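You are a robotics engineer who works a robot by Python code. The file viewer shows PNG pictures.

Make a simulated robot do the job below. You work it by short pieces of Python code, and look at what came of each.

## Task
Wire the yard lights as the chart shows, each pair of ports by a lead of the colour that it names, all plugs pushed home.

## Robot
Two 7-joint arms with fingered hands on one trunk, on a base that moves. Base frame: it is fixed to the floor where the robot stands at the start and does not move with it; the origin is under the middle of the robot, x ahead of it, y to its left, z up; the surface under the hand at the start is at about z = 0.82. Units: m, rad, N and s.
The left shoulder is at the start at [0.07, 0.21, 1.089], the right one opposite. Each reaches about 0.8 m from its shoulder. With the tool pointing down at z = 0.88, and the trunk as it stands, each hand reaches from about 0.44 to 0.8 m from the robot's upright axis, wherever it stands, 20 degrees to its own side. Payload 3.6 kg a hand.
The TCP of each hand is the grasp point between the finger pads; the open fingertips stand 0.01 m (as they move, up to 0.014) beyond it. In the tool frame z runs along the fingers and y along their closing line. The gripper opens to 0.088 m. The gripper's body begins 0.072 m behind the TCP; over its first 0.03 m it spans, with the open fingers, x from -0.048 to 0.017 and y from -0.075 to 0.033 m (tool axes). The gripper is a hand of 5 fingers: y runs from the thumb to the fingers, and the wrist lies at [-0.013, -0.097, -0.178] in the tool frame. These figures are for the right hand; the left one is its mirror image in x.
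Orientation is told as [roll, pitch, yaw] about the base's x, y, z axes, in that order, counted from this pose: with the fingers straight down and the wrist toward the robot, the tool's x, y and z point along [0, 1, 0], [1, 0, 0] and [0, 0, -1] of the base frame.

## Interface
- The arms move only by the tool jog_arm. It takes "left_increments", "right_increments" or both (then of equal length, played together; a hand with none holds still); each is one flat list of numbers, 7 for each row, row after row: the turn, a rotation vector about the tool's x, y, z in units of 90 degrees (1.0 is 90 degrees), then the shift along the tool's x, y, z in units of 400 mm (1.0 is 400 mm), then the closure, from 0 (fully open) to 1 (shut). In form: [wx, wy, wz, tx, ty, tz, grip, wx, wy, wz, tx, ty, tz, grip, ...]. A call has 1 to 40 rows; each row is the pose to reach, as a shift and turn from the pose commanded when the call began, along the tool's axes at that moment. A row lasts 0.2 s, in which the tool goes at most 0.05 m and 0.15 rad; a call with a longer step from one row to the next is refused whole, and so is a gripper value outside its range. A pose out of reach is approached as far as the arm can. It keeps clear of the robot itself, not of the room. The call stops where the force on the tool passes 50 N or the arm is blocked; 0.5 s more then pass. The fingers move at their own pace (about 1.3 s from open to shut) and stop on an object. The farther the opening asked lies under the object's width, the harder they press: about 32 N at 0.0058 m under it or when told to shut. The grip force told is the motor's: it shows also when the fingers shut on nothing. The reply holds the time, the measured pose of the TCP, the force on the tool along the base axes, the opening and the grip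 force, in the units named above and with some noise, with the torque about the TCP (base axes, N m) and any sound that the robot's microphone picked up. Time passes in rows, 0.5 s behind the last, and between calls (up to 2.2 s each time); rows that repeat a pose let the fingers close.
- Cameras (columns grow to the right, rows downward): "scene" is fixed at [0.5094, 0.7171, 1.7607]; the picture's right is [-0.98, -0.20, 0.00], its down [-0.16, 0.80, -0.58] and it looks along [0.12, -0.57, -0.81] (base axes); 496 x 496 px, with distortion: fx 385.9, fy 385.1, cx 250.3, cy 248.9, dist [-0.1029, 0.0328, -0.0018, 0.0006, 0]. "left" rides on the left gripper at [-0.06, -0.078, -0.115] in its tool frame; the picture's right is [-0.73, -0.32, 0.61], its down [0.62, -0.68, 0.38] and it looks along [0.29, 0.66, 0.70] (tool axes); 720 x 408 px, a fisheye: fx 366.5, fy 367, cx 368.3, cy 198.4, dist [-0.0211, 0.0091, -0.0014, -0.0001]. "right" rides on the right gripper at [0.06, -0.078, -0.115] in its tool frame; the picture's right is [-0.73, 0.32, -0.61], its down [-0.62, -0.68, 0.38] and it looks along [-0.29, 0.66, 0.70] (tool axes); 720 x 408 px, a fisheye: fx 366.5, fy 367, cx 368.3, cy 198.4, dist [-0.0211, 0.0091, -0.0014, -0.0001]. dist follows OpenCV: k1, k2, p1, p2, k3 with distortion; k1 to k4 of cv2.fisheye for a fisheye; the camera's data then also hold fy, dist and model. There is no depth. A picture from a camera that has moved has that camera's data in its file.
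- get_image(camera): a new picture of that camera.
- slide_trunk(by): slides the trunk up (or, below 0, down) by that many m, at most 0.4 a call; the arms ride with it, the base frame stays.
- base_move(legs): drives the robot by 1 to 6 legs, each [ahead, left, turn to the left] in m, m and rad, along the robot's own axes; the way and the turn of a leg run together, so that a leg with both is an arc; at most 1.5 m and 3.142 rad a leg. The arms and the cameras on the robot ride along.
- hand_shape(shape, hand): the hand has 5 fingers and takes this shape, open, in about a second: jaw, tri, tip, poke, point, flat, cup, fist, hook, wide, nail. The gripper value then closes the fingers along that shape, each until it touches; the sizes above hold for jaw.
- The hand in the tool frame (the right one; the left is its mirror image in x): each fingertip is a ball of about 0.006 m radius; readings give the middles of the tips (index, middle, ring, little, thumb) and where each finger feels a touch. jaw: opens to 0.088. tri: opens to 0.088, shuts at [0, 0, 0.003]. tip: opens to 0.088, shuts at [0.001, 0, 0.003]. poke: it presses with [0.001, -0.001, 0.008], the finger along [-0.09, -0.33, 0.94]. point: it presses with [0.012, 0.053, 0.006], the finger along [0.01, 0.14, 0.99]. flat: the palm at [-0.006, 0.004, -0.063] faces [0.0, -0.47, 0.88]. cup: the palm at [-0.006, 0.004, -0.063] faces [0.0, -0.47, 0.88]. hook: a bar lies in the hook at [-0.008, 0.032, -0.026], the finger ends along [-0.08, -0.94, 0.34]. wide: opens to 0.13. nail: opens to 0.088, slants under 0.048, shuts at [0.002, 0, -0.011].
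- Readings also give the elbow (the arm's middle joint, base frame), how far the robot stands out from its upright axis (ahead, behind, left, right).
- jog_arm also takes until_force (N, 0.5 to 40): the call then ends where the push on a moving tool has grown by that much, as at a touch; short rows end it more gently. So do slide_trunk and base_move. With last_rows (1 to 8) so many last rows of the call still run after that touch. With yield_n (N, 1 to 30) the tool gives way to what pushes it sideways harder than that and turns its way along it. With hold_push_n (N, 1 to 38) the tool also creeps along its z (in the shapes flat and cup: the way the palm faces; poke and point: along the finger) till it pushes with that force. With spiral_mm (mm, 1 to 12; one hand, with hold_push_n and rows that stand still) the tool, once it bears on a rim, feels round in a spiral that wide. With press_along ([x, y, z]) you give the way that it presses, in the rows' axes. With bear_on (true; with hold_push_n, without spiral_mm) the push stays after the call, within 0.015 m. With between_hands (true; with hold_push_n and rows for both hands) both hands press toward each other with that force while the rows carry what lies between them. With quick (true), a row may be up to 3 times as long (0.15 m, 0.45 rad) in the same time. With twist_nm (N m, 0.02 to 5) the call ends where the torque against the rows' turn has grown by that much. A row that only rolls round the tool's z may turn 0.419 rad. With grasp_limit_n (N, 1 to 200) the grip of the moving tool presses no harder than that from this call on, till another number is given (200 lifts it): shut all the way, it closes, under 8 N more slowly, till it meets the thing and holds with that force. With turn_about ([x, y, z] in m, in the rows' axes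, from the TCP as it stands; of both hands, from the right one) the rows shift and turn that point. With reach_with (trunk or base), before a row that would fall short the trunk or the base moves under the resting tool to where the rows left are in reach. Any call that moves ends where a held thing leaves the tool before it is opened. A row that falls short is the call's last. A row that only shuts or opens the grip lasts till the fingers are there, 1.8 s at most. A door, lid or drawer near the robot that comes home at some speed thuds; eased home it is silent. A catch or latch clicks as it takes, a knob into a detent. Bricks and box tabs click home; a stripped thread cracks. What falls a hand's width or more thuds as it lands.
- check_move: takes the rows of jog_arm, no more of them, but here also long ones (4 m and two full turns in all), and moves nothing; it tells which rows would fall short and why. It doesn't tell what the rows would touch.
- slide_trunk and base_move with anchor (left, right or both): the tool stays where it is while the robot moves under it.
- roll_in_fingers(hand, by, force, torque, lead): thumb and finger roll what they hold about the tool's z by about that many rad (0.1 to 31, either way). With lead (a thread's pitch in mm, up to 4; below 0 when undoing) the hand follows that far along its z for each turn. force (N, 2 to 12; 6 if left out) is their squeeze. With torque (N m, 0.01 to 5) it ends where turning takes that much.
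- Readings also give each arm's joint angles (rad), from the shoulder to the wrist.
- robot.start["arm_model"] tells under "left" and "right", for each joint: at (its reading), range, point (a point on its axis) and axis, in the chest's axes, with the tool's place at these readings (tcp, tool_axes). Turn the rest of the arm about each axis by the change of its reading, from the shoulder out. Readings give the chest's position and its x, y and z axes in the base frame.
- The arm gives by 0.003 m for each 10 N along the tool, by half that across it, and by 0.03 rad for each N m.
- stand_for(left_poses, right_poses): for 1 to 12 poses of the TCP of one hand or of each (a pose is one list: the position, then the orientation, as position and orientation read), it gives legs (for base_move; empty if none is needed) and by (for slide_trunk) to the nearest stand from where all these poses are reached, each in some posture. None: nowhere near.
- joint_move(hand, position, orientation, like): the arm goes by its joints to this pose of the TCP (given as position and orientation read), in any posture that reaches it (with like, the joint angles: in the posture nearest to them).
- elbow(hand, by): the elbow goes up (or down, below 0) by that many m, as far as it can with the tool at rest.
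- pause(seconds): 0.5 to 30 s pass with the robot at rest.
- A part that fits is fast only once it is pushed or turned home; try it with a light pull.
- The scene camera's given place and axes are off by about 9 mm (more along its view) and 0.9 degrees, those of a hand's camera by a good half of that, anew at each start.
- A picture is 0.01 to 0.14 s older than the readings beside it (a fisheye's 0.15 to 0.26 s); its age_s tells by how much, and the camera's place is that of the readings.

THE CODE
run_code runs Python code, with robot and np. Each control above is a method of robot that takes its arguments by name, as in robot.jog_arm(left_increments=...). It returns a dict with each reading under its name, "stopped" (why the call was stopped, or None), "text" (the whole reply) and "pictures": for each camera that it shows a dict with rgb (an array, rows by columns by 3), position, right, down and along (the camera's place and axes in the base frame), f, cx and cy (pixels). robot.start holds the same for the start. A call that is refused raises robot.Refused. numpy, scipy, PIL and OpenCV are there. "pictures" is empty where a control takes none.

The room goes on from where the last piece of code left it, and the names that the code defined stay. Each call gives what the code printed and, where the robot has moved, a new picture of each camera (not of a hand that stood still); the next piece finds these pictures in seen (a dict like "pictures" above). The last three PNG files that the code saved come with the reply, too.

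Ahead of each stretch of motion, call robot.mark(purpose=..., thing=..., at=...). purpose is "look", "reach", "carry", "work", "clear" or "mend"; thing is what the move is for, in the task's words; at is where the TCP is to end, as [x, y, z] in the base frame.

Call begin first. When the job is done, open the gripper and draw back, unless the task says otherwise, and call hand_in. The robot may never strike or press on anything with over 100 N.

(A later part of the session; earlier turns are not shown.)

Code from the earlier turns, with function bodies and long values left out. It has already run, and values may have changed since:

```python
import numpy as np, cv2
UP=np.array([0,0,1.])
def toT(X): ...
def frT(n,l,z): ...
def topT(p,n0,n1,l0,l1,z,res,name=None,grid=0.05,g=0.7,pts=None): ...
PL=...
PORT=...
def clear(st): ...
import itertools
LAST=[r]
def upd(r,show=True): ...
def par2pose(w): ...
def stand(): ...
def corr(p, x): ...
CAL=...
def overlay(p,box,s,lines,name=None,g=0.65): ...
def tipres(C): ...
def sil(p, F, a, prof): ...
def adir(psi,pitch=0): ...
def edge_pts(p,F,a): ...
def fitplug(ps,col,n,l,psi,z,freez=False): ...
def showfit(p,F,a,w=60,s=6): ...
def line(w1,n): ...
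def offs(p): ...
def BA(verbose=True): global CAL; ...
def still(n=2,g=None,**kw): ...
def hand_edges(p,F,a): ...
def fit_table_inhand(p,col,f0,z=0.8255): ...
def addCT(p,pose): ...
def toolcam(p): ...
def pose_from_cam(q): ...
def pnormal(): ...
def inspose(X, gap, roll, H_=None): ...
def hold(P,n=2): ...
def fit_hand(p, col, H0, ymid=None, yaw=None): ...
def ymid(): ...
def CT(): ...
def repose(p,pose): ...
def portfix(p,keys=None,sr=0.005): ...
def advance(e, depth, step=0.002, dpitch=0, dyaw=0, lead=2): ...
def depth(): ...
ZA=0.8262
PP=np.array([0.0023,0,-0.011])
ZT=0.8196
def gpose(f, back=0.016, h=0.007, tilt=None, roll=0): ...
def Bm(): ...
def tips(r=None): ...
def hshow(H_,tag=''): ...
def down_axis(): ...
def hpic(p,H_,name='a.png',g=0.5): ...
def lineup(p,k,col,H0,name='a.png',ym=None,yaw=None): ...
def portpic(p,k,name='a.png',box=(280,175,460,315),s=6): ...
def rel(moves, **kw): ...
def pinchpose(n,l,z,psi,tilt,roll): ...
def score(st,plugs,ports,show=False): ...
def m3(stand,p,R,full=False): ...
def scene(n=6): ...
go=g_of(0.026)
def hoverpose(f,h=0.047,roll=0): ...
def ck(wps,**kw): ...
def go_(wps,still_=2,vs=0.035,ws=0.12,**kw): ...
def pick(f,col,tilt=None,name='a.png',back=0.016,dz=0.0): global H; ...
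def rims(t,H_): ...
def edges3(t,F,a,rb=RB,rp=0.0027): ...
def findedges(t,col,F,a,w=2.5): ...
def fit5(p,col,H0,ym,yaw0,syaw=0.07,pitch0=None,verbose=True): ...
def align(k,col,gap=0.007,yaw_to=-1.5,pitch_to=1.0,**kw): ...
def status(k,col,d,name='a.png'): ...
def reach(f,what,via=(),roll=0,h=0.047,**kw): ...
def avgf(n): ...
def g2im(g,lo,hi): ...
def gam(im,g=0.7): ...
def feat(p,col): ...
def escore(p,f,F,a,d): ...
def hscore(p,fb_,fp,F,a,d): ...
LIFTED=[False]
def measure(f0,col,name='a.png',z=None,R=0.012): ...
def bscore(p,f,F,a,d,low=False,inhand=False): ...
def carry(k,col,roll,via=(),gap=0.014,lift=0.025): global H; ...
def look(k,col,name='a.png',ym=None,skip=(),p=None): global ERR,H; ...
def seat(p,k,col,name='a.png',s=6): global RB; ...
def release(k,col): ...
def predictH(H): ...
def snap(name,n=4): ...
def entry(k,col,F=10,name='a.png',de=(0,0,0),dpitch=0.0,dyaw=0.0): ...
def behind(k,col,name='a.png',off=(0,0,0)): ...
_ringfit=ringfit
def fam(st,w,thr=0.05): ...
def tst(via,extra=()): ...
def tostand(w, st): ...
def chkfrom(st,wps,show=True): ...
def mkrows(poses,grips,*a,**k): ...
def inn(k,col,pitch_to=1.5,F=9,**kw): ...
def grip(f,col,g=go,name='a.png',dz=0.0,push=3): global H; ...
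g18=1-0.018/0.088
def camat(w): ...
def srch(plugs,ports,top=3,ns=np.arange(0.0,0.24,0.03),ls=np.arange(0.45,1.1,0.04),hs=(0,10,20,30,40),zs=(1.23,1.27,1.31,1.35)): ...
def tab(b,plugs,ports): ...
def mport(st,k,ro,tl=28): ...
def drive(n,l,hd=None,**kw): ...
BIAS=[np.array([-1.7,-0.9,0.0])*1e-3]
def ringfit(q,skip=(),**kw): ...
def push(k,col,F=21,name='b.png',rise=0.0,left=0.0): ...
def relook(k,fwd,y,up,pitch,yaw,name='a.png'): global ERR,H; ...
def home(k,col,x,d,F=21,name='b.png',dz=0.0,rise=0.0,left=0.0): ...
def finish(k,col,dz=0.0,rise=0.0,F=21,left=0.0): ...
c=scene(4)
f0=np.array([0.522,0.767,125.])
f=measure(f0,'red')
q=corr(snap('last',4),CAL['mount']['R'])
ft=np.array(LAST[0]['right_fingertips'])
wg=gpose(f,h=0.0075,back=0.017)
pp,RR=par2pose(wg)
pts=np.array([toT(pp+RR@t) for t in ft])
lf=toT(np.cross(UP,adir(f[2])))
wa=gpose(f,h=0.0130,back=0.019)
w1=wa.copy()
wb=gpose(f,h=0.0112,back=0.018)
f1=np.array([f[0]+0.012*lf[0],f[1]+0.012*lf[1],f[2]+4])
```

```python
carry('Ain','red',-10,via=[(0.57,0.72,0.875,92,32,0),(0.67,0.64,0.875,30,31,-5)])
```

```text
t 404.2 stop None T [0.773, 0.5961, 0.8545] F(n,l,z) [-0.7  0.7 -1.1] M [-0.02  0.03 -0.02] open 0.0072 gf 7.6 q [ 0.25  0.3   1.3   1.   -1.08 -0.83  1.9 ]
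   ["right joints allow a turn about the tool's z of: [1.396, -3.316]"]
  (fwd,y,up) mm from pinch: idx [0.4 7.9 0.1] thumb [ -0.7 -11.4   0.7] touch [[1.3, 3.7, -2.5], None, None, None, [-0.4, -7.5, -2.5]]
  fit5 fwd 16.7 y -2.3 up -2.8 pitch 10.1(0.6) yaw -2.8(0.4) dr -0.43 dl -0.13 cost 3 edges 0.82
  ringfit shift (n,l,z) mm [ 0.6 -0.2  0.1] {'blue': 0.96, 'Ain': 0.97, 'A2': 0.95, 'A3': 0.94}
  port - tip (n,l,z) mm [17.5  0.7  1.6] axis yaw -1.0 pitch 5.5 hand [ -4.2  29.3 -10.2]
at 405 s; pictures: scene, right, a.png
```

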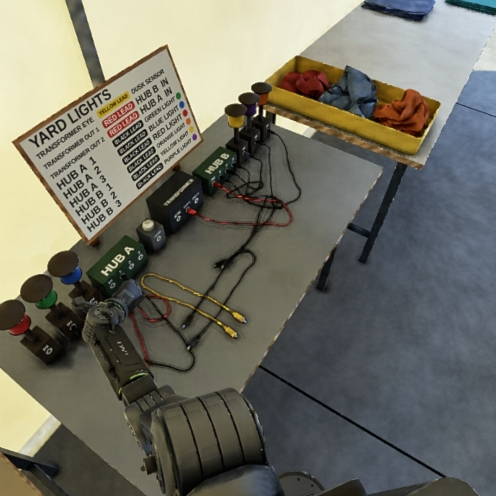

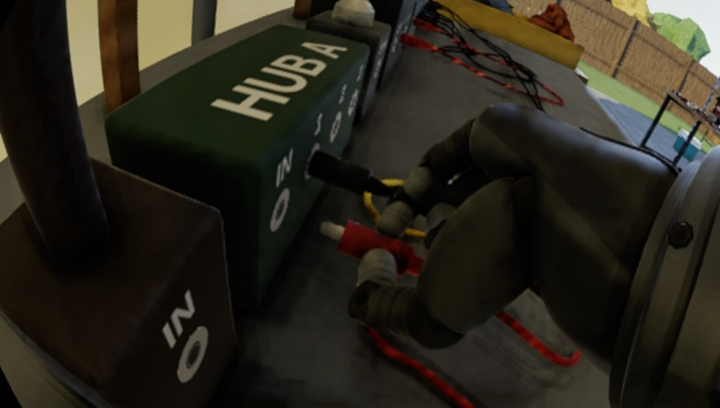

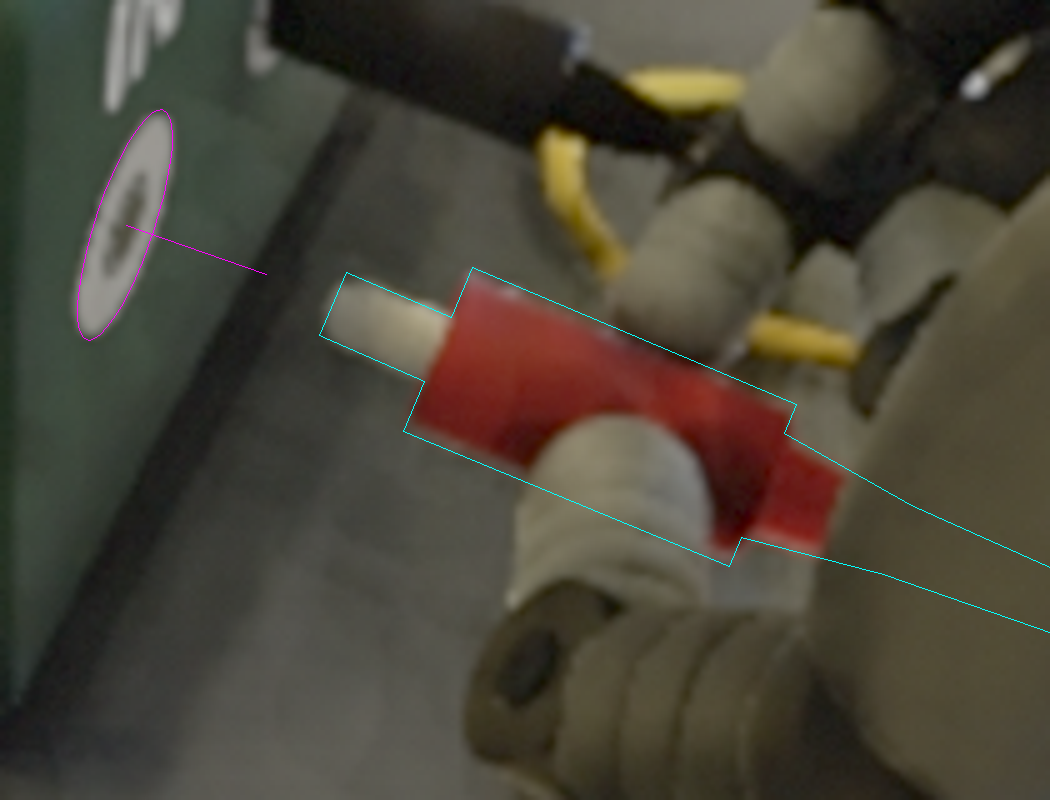

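```python
inn('Ain','red',3.0,F=6.5)
```

```text
t 405.6 stop None T [0.7827, 0.598, 0.8569] F(n,l,z) [ 0.1  0.5 -0.2] M [ 0.02 -0.02 -0.01] open 0.0072 gf 8.1 q [ 0.28  0.35  1.29  0.92 -1.1  -0.86  1.89]
   ["right joints allow a turn about the tool's z of: [0.873, -2.967]"]
  (fwd,y,up) mm from pinch: idx [0.4 7.9 0.1] thumb [ -0.7 -11.4   0.7] touch [[1.5, 4.3, -3.0], None, None, None, [0.1, -7.7, -1.5]]
  fit5 fwd 16.8 y -2.2 up -3.0 pitch 10.0(0.6) yaw -2.7(0.4) dr -0.41 dl -0.12 cost 3 edges 0.74
  ringfit shift (n,l,z) mm [ 1.7 -2.5 -0.1] {'blue': 0.95, 'Ain': 0.94, 'A2': 0.92, 'A3': 0.91}
  ringfit shift (n,l,z) mm [ 1.4 -1.3  1.5] {'Ain': 0.94}
  port - tip (n,l,z) mm [ 6.6  0.4 -1. ] axis yaw -1.8 pitch 2.8 hand [ -4.3  26.6 -10.3]
t 408.1 stop stopped in row 10 (right hand): the force on the tool changed by as much as was asked; the commanded pose now lies on the row's line, as far along as the tool got T [0.8029, 0.5973, 0.8576] F(n,l,z) [-0.3  0.6  0.4] M [0.02 0.01 0.01] open 0.0073 gf 8.2 q [ 0.31  0.43  1.26  0.8  -1.14 -0.86  1.95]
   ["right joints allow a turn about the tool's z of: [0.524, -2.793]", "stopped in row 10 (right hand): the force on the tool changed by as much as was asked; the commanded pose now lies on the row's line, as far along as the tool got"]
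  (fwd,y,up) mm from pinch: idx [ 1.4  8.2 -0.7] thumb [ -0.7 -11.4   0.7] touch [[2.2, 3.3, -3.3], None, None, None, [-0.1, -9.1, -3.1]]
  hand says pin 13.6 mm in
at 408 s; pictures: scene, right, a.png, b.png
```

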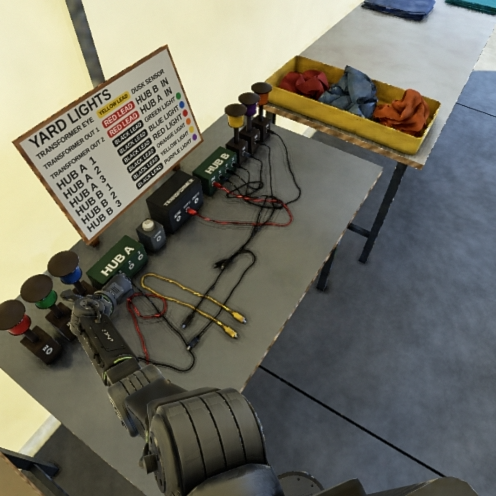

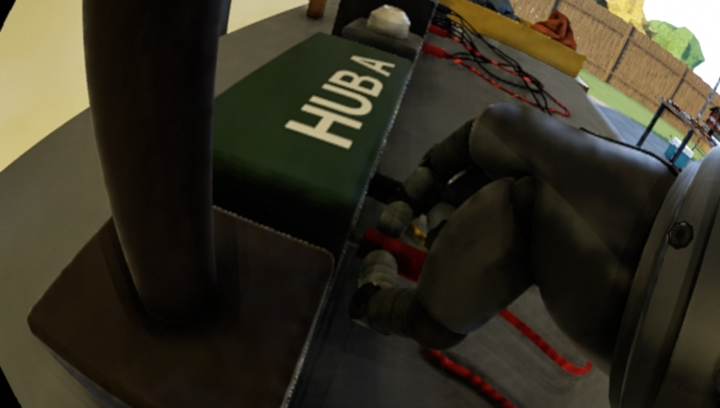

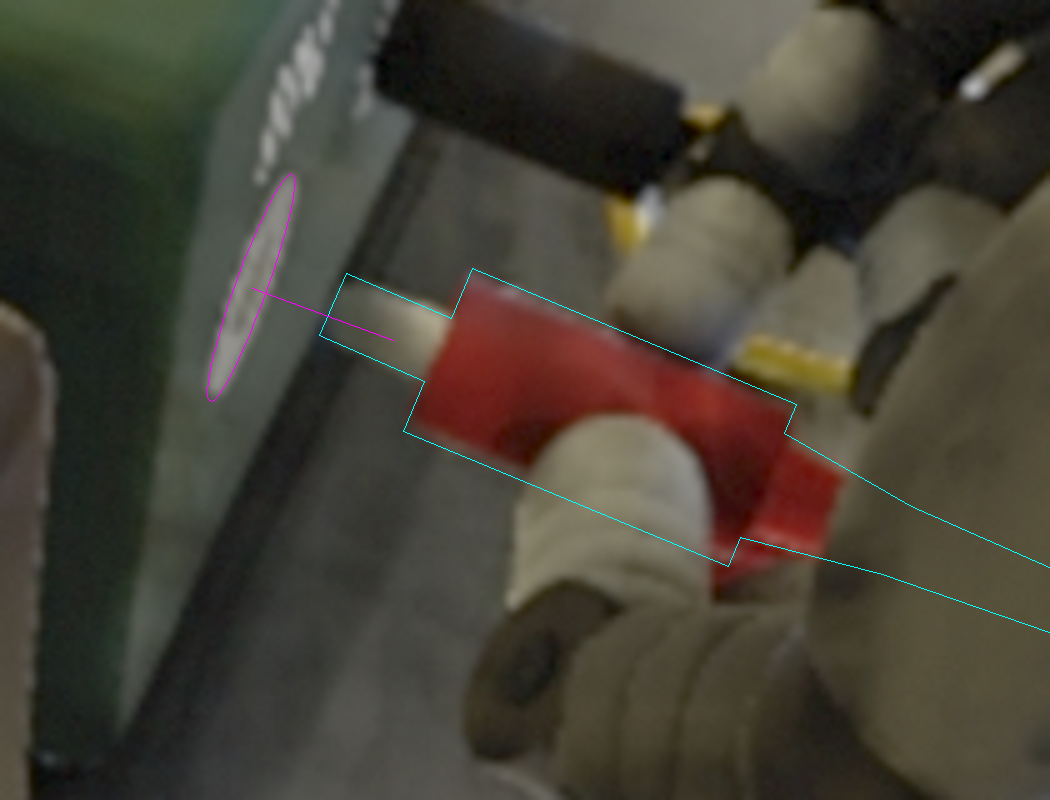

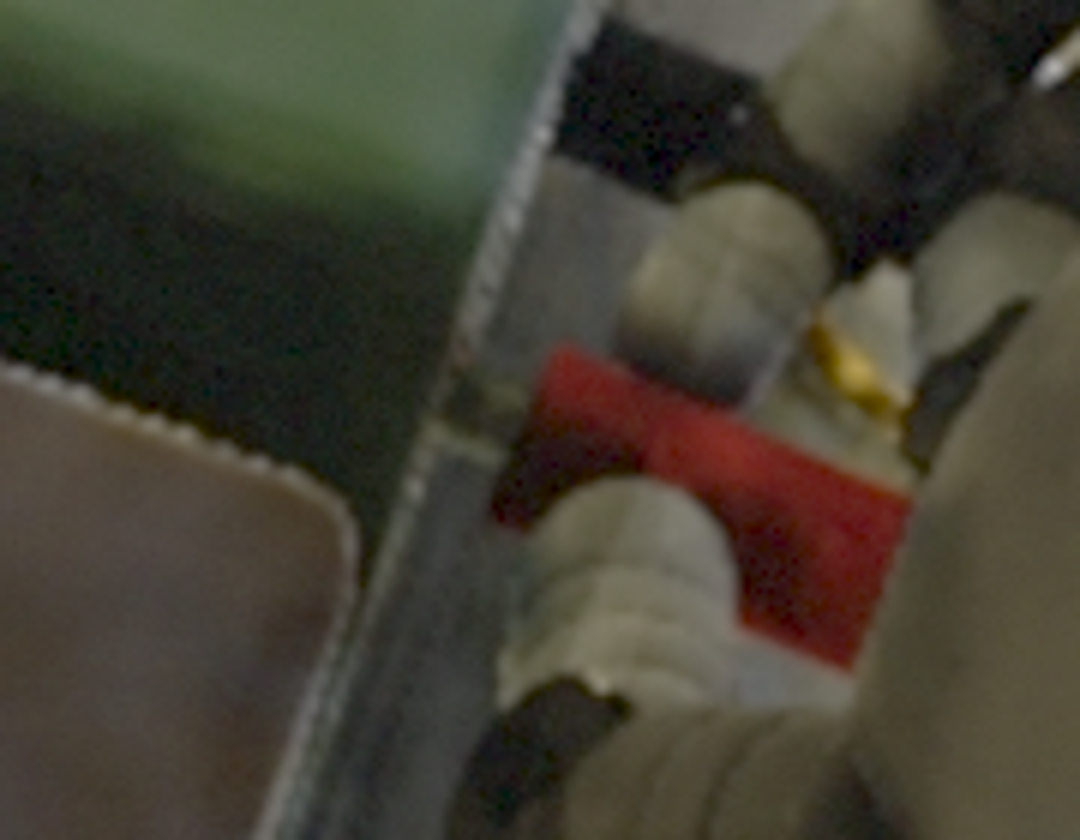

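```python
BIAS[0]=np.array([0.0,-0.6,0.0])*1e-3
x,d=finish('Ain','red',dz=0.0012,rise=0.0003,left=0.0002)
```

```text
t 410.6 stop None T [0.7756, 0.5975, 0.8552] F(n,l,z) [ 0.2  0.7 -0.7] M [-0.03  0.02  0.04] open 0.0229 gf 0.1 q [ 0.26  0.32  1.3   0.97 -1.08 -0.87  1.87]
   ["right joints allow a turn about the tool's z of: [1.222, -3.142]"]
  ringfit shift (n,l,z) mm [-1.4 -0.7 -1.4] {'blue': 0.93, 'A2': 0.94, 'A3': 0.92}
  seat Ain gap 5.1 mm, off 0.6 mm, angle -2.5 deg, score 0.36
  pinch - port (n,l,z) mm [-41.2  -1.8  -1.4]
t 412.0 stop None T [0.7771, 0.5979, 0.8572] F(n,l,z) [-0.2 -0.1  0. ] M [-0.01  0.02  0.04] open 0.0044 gf 4.8 q [ 0.27  0.32  1.29  0.97 -1.08 -0.87  1.87]
   ["right joints allow a turn about the tool's z of: [1.047, -3.142]"]
  (fwd,y,up) mm from pinch: idx [ 1.   5.2 -0.7] thumb [ -0.7 -11.8   0.6] touch [[1.5, 0.0, -1.4], None, None, None, [0.8, -6.3, -2.3]]
t 414.0 stop stopped in row 8 (right hand): the force on the tool changed by as much as was asked; the commanded pose now lies on the row's line, as far along as the tool got T [0.7832, 0.5974, 0.8581] F(n,l,z) [-8.3 -2.   1.8] M [-0.04 -0.05  0.03] open 0.002 gf 10.6 q [ 0.28  0.35  1.28  0.93 -1.1  -0.87  1.89]
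   ["right joints allow a turn about the tool's z of: [0.873, -2.967]", 'heard: snap', "stopped in row 8 (right hand): the force on the tool changed by as much as was asked; the commanded pose now lies on the row's line, as far along as the tool got"]
  (fwd,y,up) mm from pinch: idx [ 1.   5.2 -0.7] thumb [-1.6 -9.6  0.1] touch [[4.5, 0.8, -3.0], None, None, None, [5.6, -6.3, -2.6]]
  snap heard: True
t 415.4 stop None T [0.78, 0.5984, 0.8581] F(n,l,z) [ 2.1 -0.7  0.9] M [ 0.    0.   -0.02] open 0.001 gf 5.0 q [ 0.27  0.33  1.29  0.97 -1.08 -0.87  1.87]
   ["right joints allow a turn about the tool's z of: [1.047, -3.142]"]
  ringfit shift (n,l,z) mm [-1.7  0.1 -1.2] {'blue': 0.94, 'A2': 0.93, 'A3': 0.91}
  seat Ain gap 0.2 mm, off 0.6 mm, angle -4.3 deg, score 0.24
  pinch - port (n,l,z) mm [-37.1  -0.2   1.8]
t 417.3 stop None T [0.7663, 0.5978, 0.8898] F(n,l,z) [-0.7  0.7  0.8] M [-0.04 -0.03 -0.02] open 0.0262 gf 0.1 q [ 0.26  0.26  1.31  1.19 -1.   -0.94  1.7 ]
   ["right joints allow a turn about the tool's z of: [2.094, -6.283]"]
at 417 s; pictures: scene, right, a.png, c.png
```

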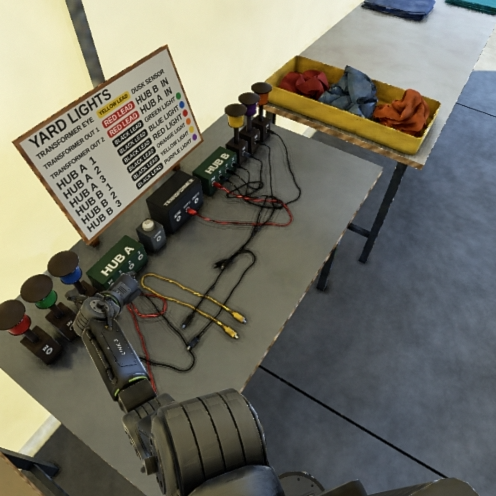

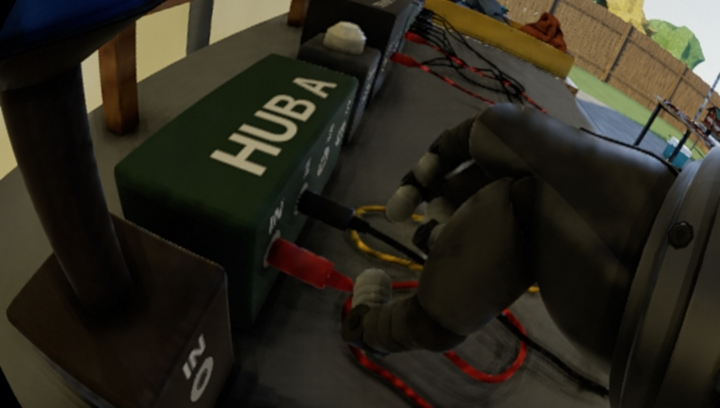

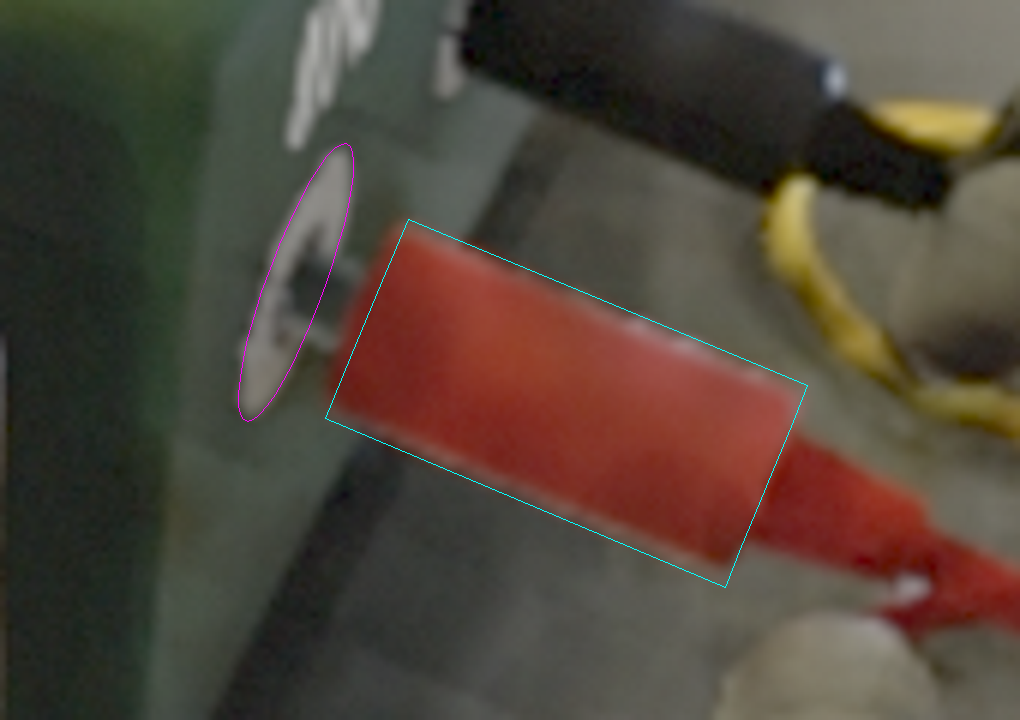

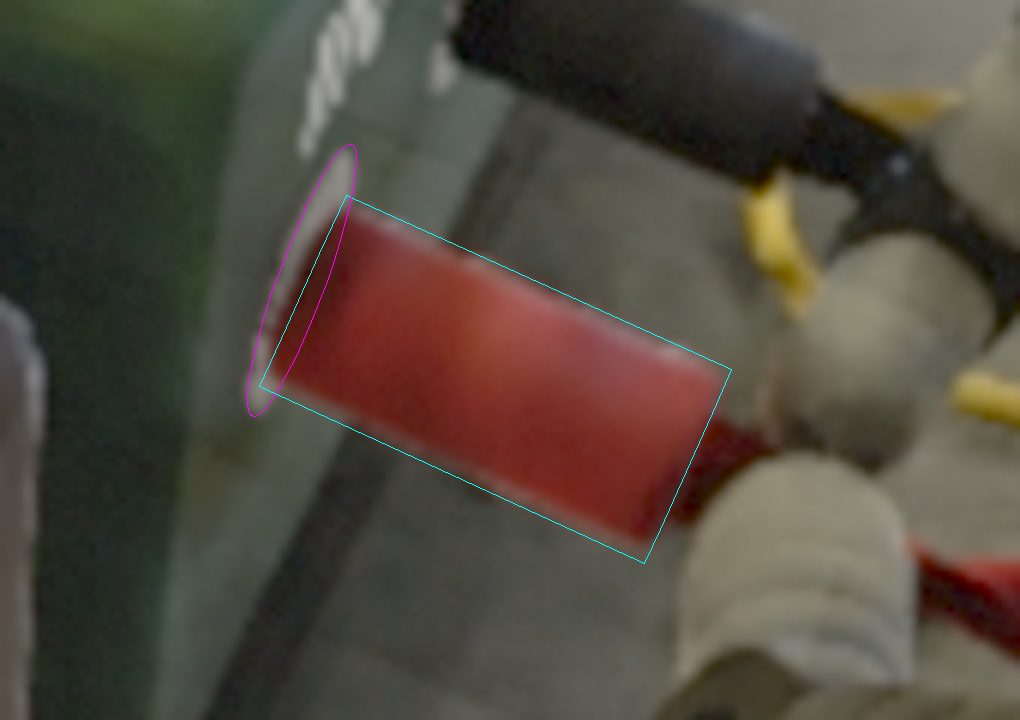

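```python
c=scene(4)
topT(c,0.42,0.85,0.25,0.85,ZA,0.00055,'a.png')
```

```text
at 417 s; pictures: a.png
```

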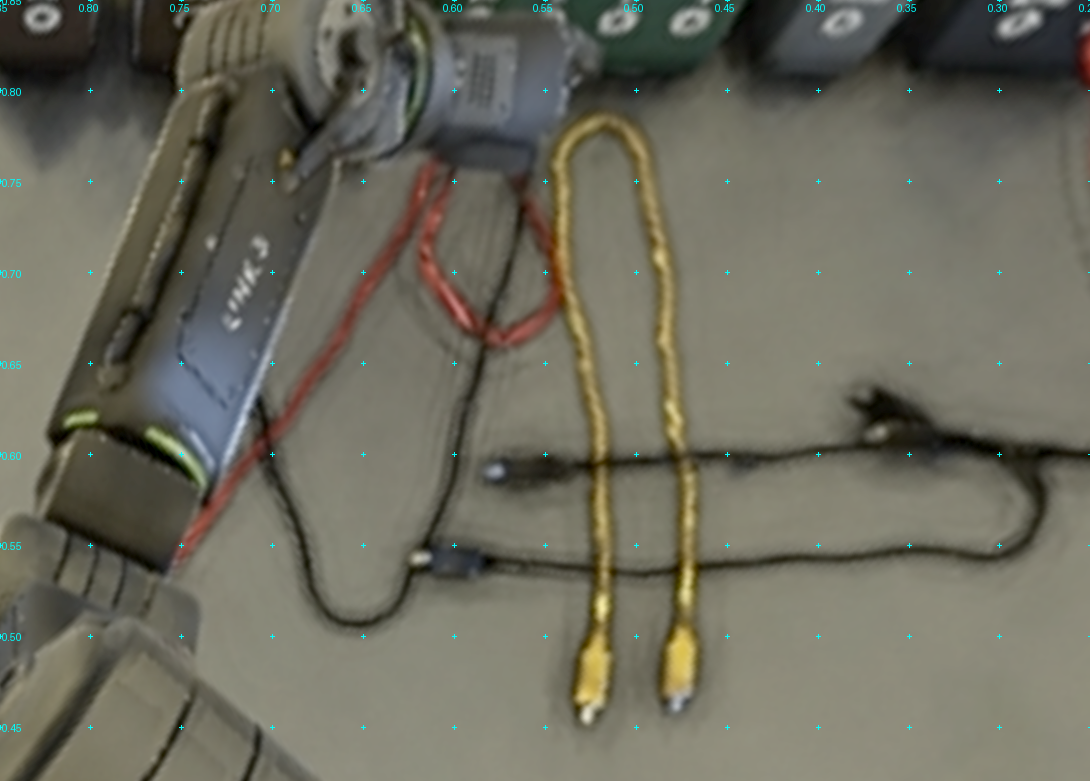

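```python
for k,(n,l,ps) in dict(K3a=(0.63,0.375,70),K3b=(0.612,0.37,90),K2a=(0.592,0.578,92),K2b=(0.544,0.615,85),Ya=(0.465,0.528,178),Yb=(0.468,0.478,178),R1a=(0.51,0.78,135),K3e=(0.64,0.25,-90)).items():
    PL[k]=(n-0.016*np.cos(np.radians(ps))+0.009,l-0.016*np.sin(np.radians(ps)),ps)
ZS=np.arange(1.24,1.41,0.04)
plugs=['K3b','K2a','K2b','Ya','Yb'];ports={'blue':-8,'A2':26,'dusk':10,'eye':0}
res=[]
for b in itertools.product(np.arange(0.03,0.2,0.02),np.arange(0.65,0.9,0.03),(30,40,50,60)):
    if clear(b+(1.3,))<0.04: continue
    o=tab(b,plugs,ports);M=np.array(list(o.values()));res.append((M.min(0).max(),M.max(1).min(),b))
print(ZS.round(2))
for key in (0,1):
    res.sort(key=lambda r:-r[key])
    for s,s2,b in res[:2]:
        print(np.round(b,2),round(s,2),round(s2,2),clear(b+(1.3,)));o=tab(b,plugs,ports)
        for k,v in o.items(): print('   %5s'%k,np.round(v,2))
```

```text
[1.24 1.28 1.32 1.36 1.4 ]
[ 0.07  0.71 60.  ] 0.2 0.24 0.06950120670103253
     K3b [ 0.25  0.3   0.2  -1.   -1.  ]
     K2a [0.24 0.28 0.38 0.44 0.51]
     K2b [0.12 0.17 0.24 0.29 0.32]
      Ya [0.14 0.18 0.26 0.32 0.26]
      Yb [-0.06 -0.06  0.24  0.19 -0.06]
    blue [-0.17  0.07  0.2   0.28 -1.  ]
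      A2 [0.3  0.33 0.38 0.48 0.44]
    dusk [ 0.41  0.48  0.54  0.4  -0.02]
     eye [ 0.5   0.48  0.23 -1.   -1.  ]
[ 0.09  0.68 60.  ] 0.18 0.18 0.0664770410752935
     K3b [ 0.28  0.33  0.36  0.23 -1.  ]
     K2a [0.21 0.27 0.33 0.4  0.44]
     K2b [0.   0.06 0.18 0.2  0.26]
      Ya [0.18 0.09 0.1  0.35 0.38]
      Yb [ 0.29 -0.02  0.34  0.31  0.25]
    blue [-0.25 -0.08  0.02  0.18 -1.  ]
      A2 [0.29 0.35 0.39 0.48 0.59]
    dusk [0.41 0.48 0.53 0.62 0.37]
     eye [ 0.47  0.56  0.54  0.28 -1.  ]
[ 0.05  0.68 60.  ] 0.12 0.24 0.10059876823304917
     K3b [ 0.29  0.34  0.36 -1.   -1.  ]
     K2a [0.41 0.41 0.46 0.5  0.53]
     K2b [0.13 0.18 0.27 0.31 0.39]
      Ya [0.03 0.03 0.12 0.22 0.28]
      Yb [0.24 0.24 0.24 0.22 0.05]
    blue [ 0.05  0.17  0.29 -1.   -1.  ]
      A2 [0.39 0.41 0.46 0.54 0.31]
    dusk [ 0.51  0.54  0.55  0.31 -1.  ]
     eye [ 0.57  0.44  0.18 -1.   -1.  ]
[ 0.07  0.71 60.  ] 0.2 0.24 0.06950120670103253
     K3b [ 0.25  0.3   0.2  -1.   -1.  ]
     K2a [0.24 0.28 0.38 0.44 0.51]
     K2b [0.12 0.17 0.24 0.29 0.32]
      Ya [0.14 0.18 0.26 0.32 0.26]
      Yb [-0.06 -0.06  0.24  0.19 -0.06]
    blue [-0.17  0.07  0.2   0.28 -1.  ]
      A2 [0.3  0.33 0.38 0.48 0.44]
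    dusk [ 0.41  0.48  0.54  0.4  -0.02]
     eye [ 0.5   0.48  0.23 -1.   -1.  ]
at 417 s; pictures: none, as the robot has not moved
```

```python
TILT=30
def test(st):
    Ya=np.array([0.465,0.528,178.]);Yb=np.array([0.468,0.478,178.]);K2a=np.array([0.592,0.578,92.]);K2b=np.array([0.544,0.615,85.]);K3=np.array([0.63,0.375,70.])
    ins=lambda k,ro,tl=27:[(0.755,PORT[k]-0.003,0.86,-4,tl,ro),(0.803,PORT[k]-0.003,0.856,-4,tl,ro),(0.765,PORT[k]-0.003,0.889,-4,tl,ro)]
    s=[(0.66,0.55,0.89,65,30,0)]
    chkfrom(st,s+[(0.57,0.53,0.885,130,30,0),hoverpose(Ya),gpose(Ya),(0.53,0.52,0.87,135,30,0),(0.66,0.49,0.88,50,30,5)]+ins('dusk',10))
    chkfrom(st,s+[hoverpose(K2a),gpose(K2a),(0.68,0.54,0.875,40,30,12)]+ins('A2',26))
    chkfrom(st,s+[(0.57,0.48,0.885,130,30,0),hoverpose(Yb),gpose(Yb),(0.53,0.48,0.87,135,30,0),(0.69,0.44,0.885,40,30,0)]+ins('eye',0))
    chkfrom(st,s+[hoverpose(K2b),gpose(K2b),(0.65,0.65,0.885,40,32,0)]+ins('blue',-8,28))
    chkfrom(st,s+[hoverpose(K3),gpose(K3)])
test((0.06,0.69,60,1.32));test((0.06,0.70,57,1.33))
```

```text
[ 0.06  0.69 60.    1.32] 48 every row is in reach
[ 0.06  0.69 60.    1.32] 28 every row is in reach
[ 0.06  0.69 60.    1.32] 48 every row is in reach
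[ 0.06  0.69 60.    1.32] 27 every row is in reach
[ 0.06  0.69 60.    1.32] 16 every row is in reach
[ 0.06  0.7  57.    1.33] 48 every row is in reach
[ 0.06  0.7  57.    1.33] 28 every row is in reach
[ 0.06  0.7  57.    1.33] 48 every row is in reach
[ 0.06  0.7  57.    1.33] 27 every row is in reach
[ 0.06  0.7  57.    1.33] 16 every row is in reach
at 417 s; pictures: scene
```

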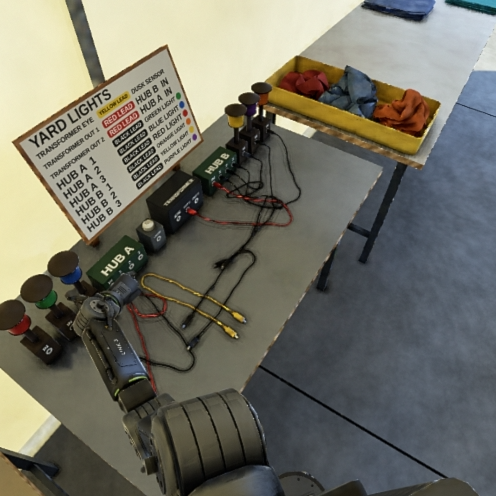

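```python
f0=np.array([0.465,0.528,178.])
robot.mark(purpose='reach',thing='yellow lead plug',at=frT(*gpose(f0)[:3]).tolist())
go_([(0.70,0.61,0.91,18,29,-5,go),(0.61,0.67,0.92,80,30,0,go)],still_=0)
drive(0.06,0.69,59)
upd(robot.slide_trunk(by=1.32-stand()[3]));print(stand())
reach(f0,'yellow lead plug',via=[(0.57,0.53,0.882,132,30,0)])
f=measure(f0,'yellow')
```

```text
t 420.8 stop None T [0.6109, 0.669, 0.9186] F(n,l,z) [-0.7 -0.4  0.1] M [0.   0.   0.04] open 0.0262 gf 0.2 q [-0.89  0.2   0.96  1.76  1.26 -0.62  0.13]
   ["right joints allow a turn about the tool's z of: [3.142, -1.745]"]
t 423.2 stop None T [0.6212, 0.5247, 0.918] F(n,l,z) [-0.3 -0.2  0.9] M [ 0.01 -0.01  0.  ] open 0.0262 gf 0.1 q [-0.89  0.2   0.96  1.76  1.26 -0.62  0.13]
[-0.172 -0.102  0.098] [0.3022, 0.6204, 0.668] [ 0.06   0.689 59.274  1.35 ]
t 424.3 stop None T [0.6215, 0.5232, 0.8893] F(n,l,z) [-0.1  0.1 -0.9] M [-0.04 -0.05 -0.01] open 0.0262 gf 0.0 q [-0.89  0.2   0.96  1.76  1.26 -0.62  0.13]
(np.float64(0.06043588294588424), np.float64(0.6880588594390391), np.float64(59.27358071473899), np.float64(1.3192))
t 428.0 stop None T [0.5109, 0.5193, 0.8554] F(n,l,z) [-0.1 -0.1 -0.3] M [-0.05 -0.01 -0.02] open 0.0262 gf 0.3 q [-1.    0.74  0.58  1.31  2.04 -1.33 -1.45]
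   ["right joints allow a turn about the tool's z of: [2.269, -0.524]"]
plug [0.4621, 0.5262, 173.3888, 0.8262] score 0.83
at 428 s; pictures: scene, right, left, a.png
```

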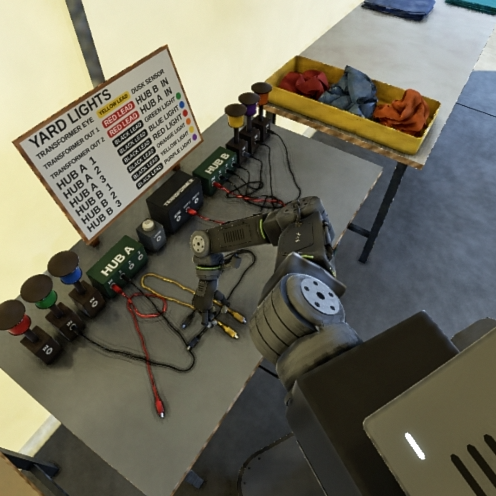

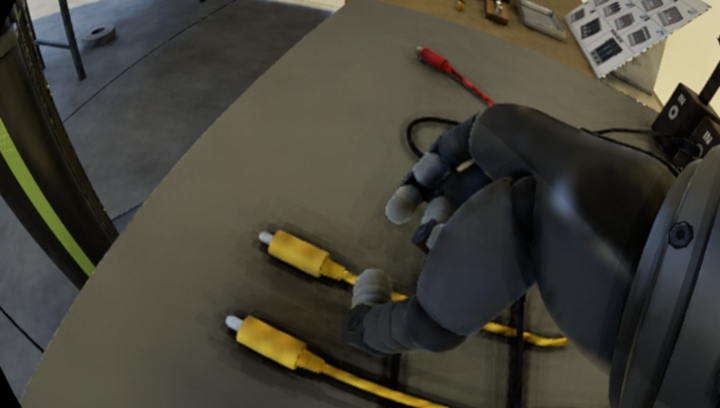

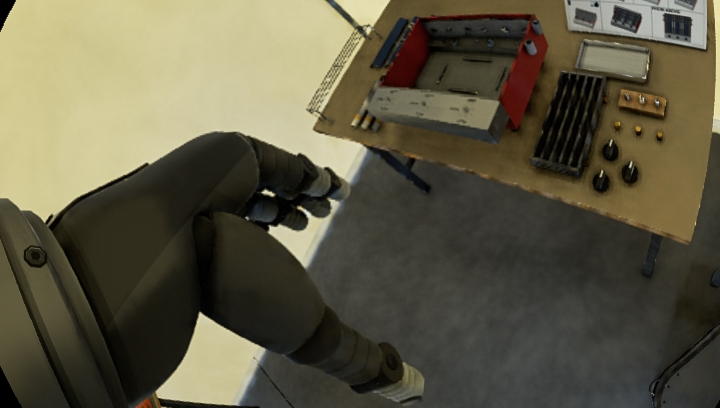

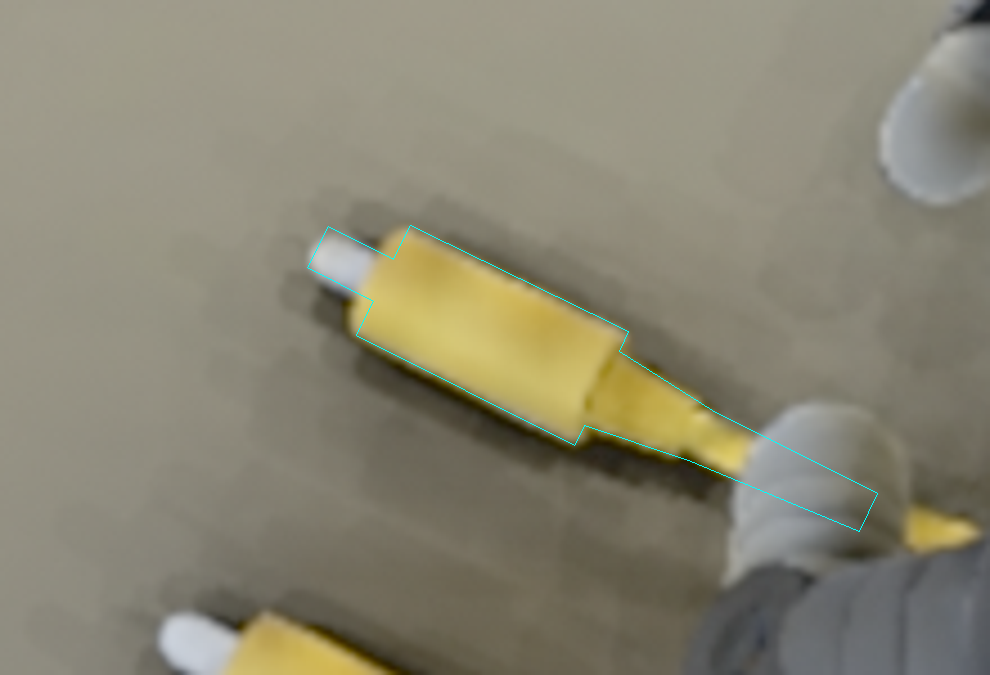

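```python
p=snap('last',4);q=corr(p,CAL['mount']['R'])
overlay(q,(330,280,590,408),4,[],'a.png',0.5)
f2=fitplug([q],'yellow',0.465,0.478,178,ZA);print(f2)
```

```text
(array([  0.468,   0.478, 174.997,   0.826]), np.float64(0.9720785096350609))
at 428 s; pictures: a.png
```

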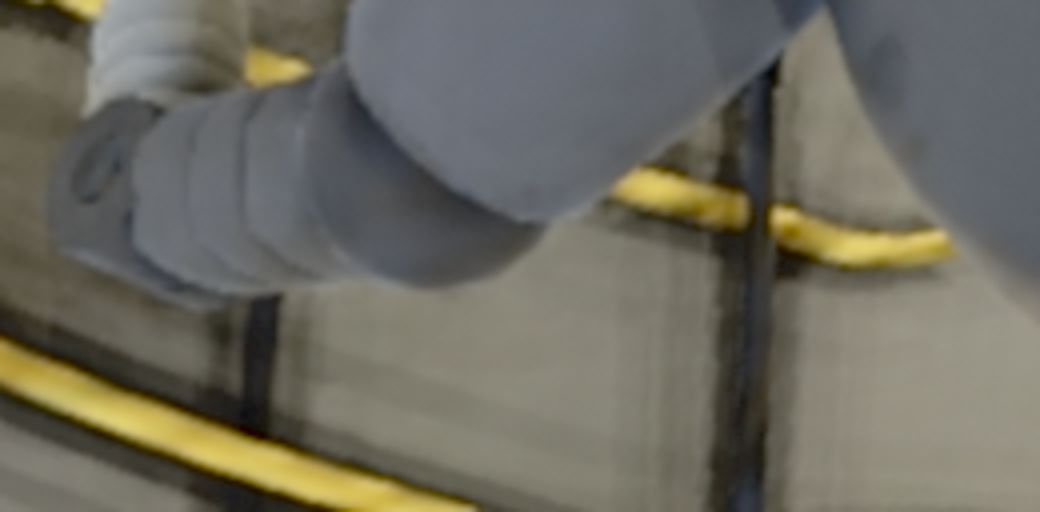

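```python
fYa=f.copy();fYb=f2[0].copy()
TILT=29
f0=np.array([0.592,0.578,93.])
reach(f0,'black lead plug',via=[(0.555,0.52,0.865,135,30,0)])
f=measure(f0,'black')
```

```text
t 431.7 stop None T [0.5881, 0.5293, 0.858] F(n,l,z) [-0.   0.4  0.6] M [-0.    0.01  0.03] open 0.0262 gf 0.0 q [-0.93  0.2   0.86  1.7   1.46 -0.55 -0.14]
   ["right joints allow a turn about the tool's z of: [0.0, -1.571]"]
plug [0.5926, 0.5743, 93.8136, 0.8262] score 0.71
at 432 s; pictures: scene, right, a.png
```

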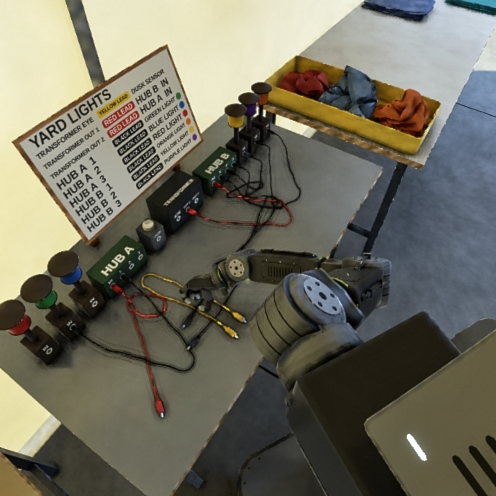

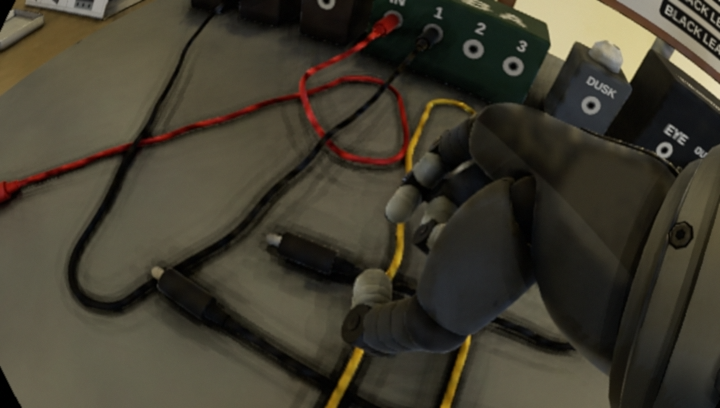

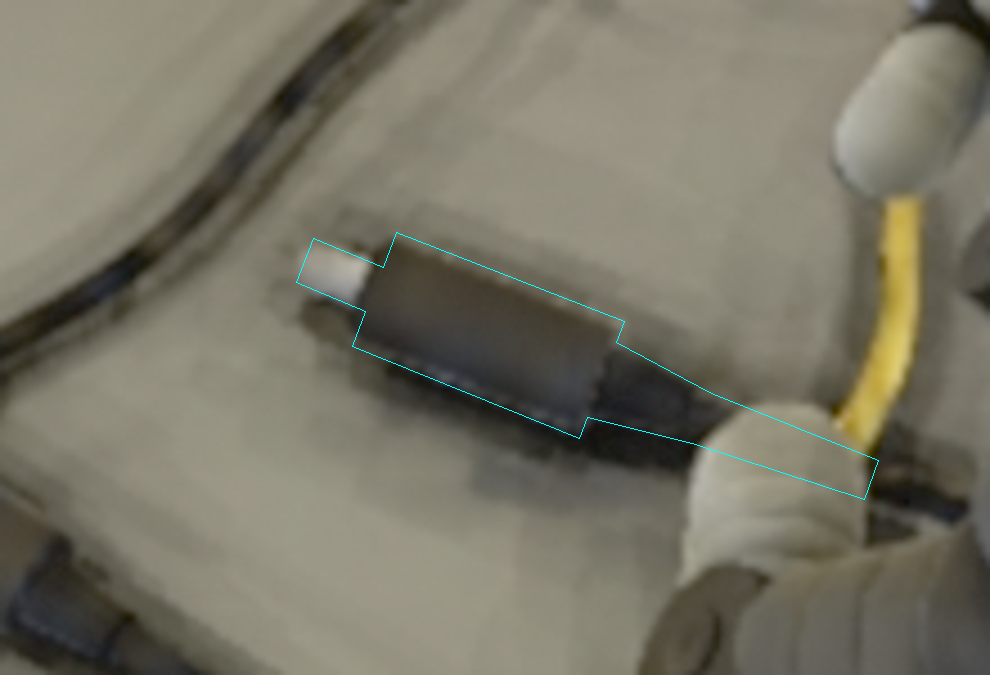

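```python
BIAS[0]=np.zeros(3)
q,ks,xx=_ringfit(corr(snap('last',4),CAL['mount']['R']),maxd=0.4)
LIFTED[0]=False; H=pick(f,'black',back=0.017)
```

```text
ringfit shift (n,l,z) mm [ 0.4  1.9 -1.3] {'A2': 0.99, 'A3': 0.99, 'dusk': 0.98}
t 433.0 stop None T [0.5954, 0.5625, 0.818] F(n,l,z) [-0.6  0.7  1. ] M [-0.01 -0.   -0.01] open 0.0263 gf 0.0 q [-0.82  0.22  0.77  1.6   1.4  -0.5  -0.17]
   ["right joints allow a turn about the tool's z of: [0.0, 0.0]"]
t 435.0 stop None T [0.5961, 0.5622, 0.8151] F(n,l,z) [-0.  -0.2  1.6] M [-0.01  0.04  0.01] open 0.0129 gf 0.0 q [-0.81  0.22  0.77  1.59  1.4  -0.5  -0.17]
   ["right joints allow a turn about the tool's z of: [0.0, 0.0]"]
  (fwd,y,up) mm from pinch: idx [ 1.1  7.7 -0.5] thumb [ -0.4 -17.3   0.7] touch [[-1.7, 8.8, -4.7], None, None, None, [-0.2, -19.4, -5.6]]
  pinch height 6.2
on table front (fwd,y,up) [15.8 -5.3  0.4] at tips [ 0.  -2.9  0.4] pitch 0.1 yaw -8.6 score 0.45
at 438 s; pictures: scene, right, a.png
```

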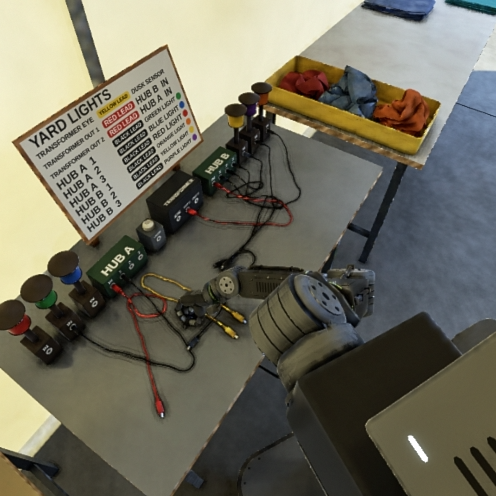

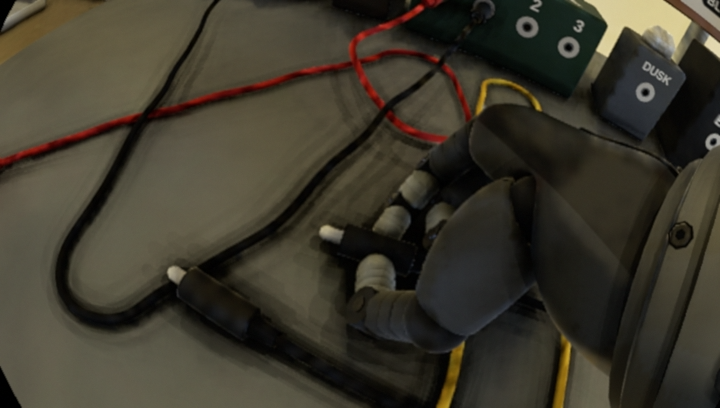

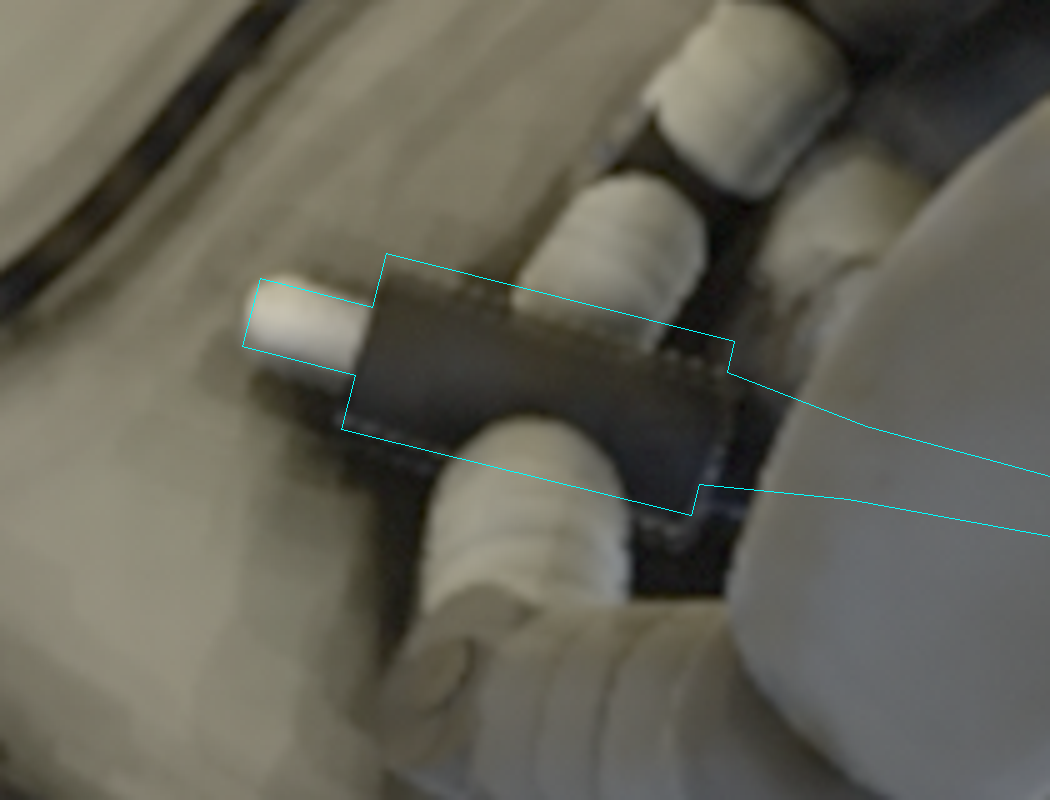

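```python
r=robot.get_image(camera='right');print([k for k in r if k!='pictures']);print(r.get('text','')[:1500])
```

```text
['stopped', 'text', 'taken']
taken
at 441 s; pictures: none, as the robot has not moved
```

```python
B=Bm();a2=np.array([1,-0.05,0.0]);H={'F':PP+B.T@(np.array([0,-0.0032,-0.001])+a2*0.016),'a':B.T@a2/np.linalg.norm(a2),'s':1}
BIAS[0]=np.array([0.3,1.4,-1.0])*1e-3
carry('A2','black',26,via=[(0.665,0.535,0.872,45,29,12)])
```

```text
t 447.0 stop None T [0.7754, 0.5268, 0.8562] F(n,l,z) [ 0.4  0.  -0.1] M [-0.03 -0.    0.02] open 0.0037 gf 3.4 q [ 0.06  0.35  1.18  1.32 -0.13 -1.31  1.72]
   ["right joints allow a turn about the tool's z of: [0.175, -2.793]"]
  (fwd,y,up) mm from pinch: idx [ 2.2  6.1 -1.4] thumb [  0.3 -13.2  -0.2] touch [[0.7, 2.8, -2.7], None, None, None, [-0.1, -10.2, -0.9]]
  fit5 fwd 16.2 y -3.4 up -1.7 pitch 1.5(0.6) yaw -10.8(0.4) dr -0.94 dl 0.00 cost 16 edges 0.99
  ringfit shift (n,l,z) mm [-1.4 -1.2 -0.6] {'A2': 0.97, 'A3': 0.97}
  port - tip (n,l,z) mm [15.3 -5.2  1. ] axis yaw 7.5 pitch 0.9 hand [-4.  23.9 25.7]
at 450 s; pictures: scene, right, a.png
```

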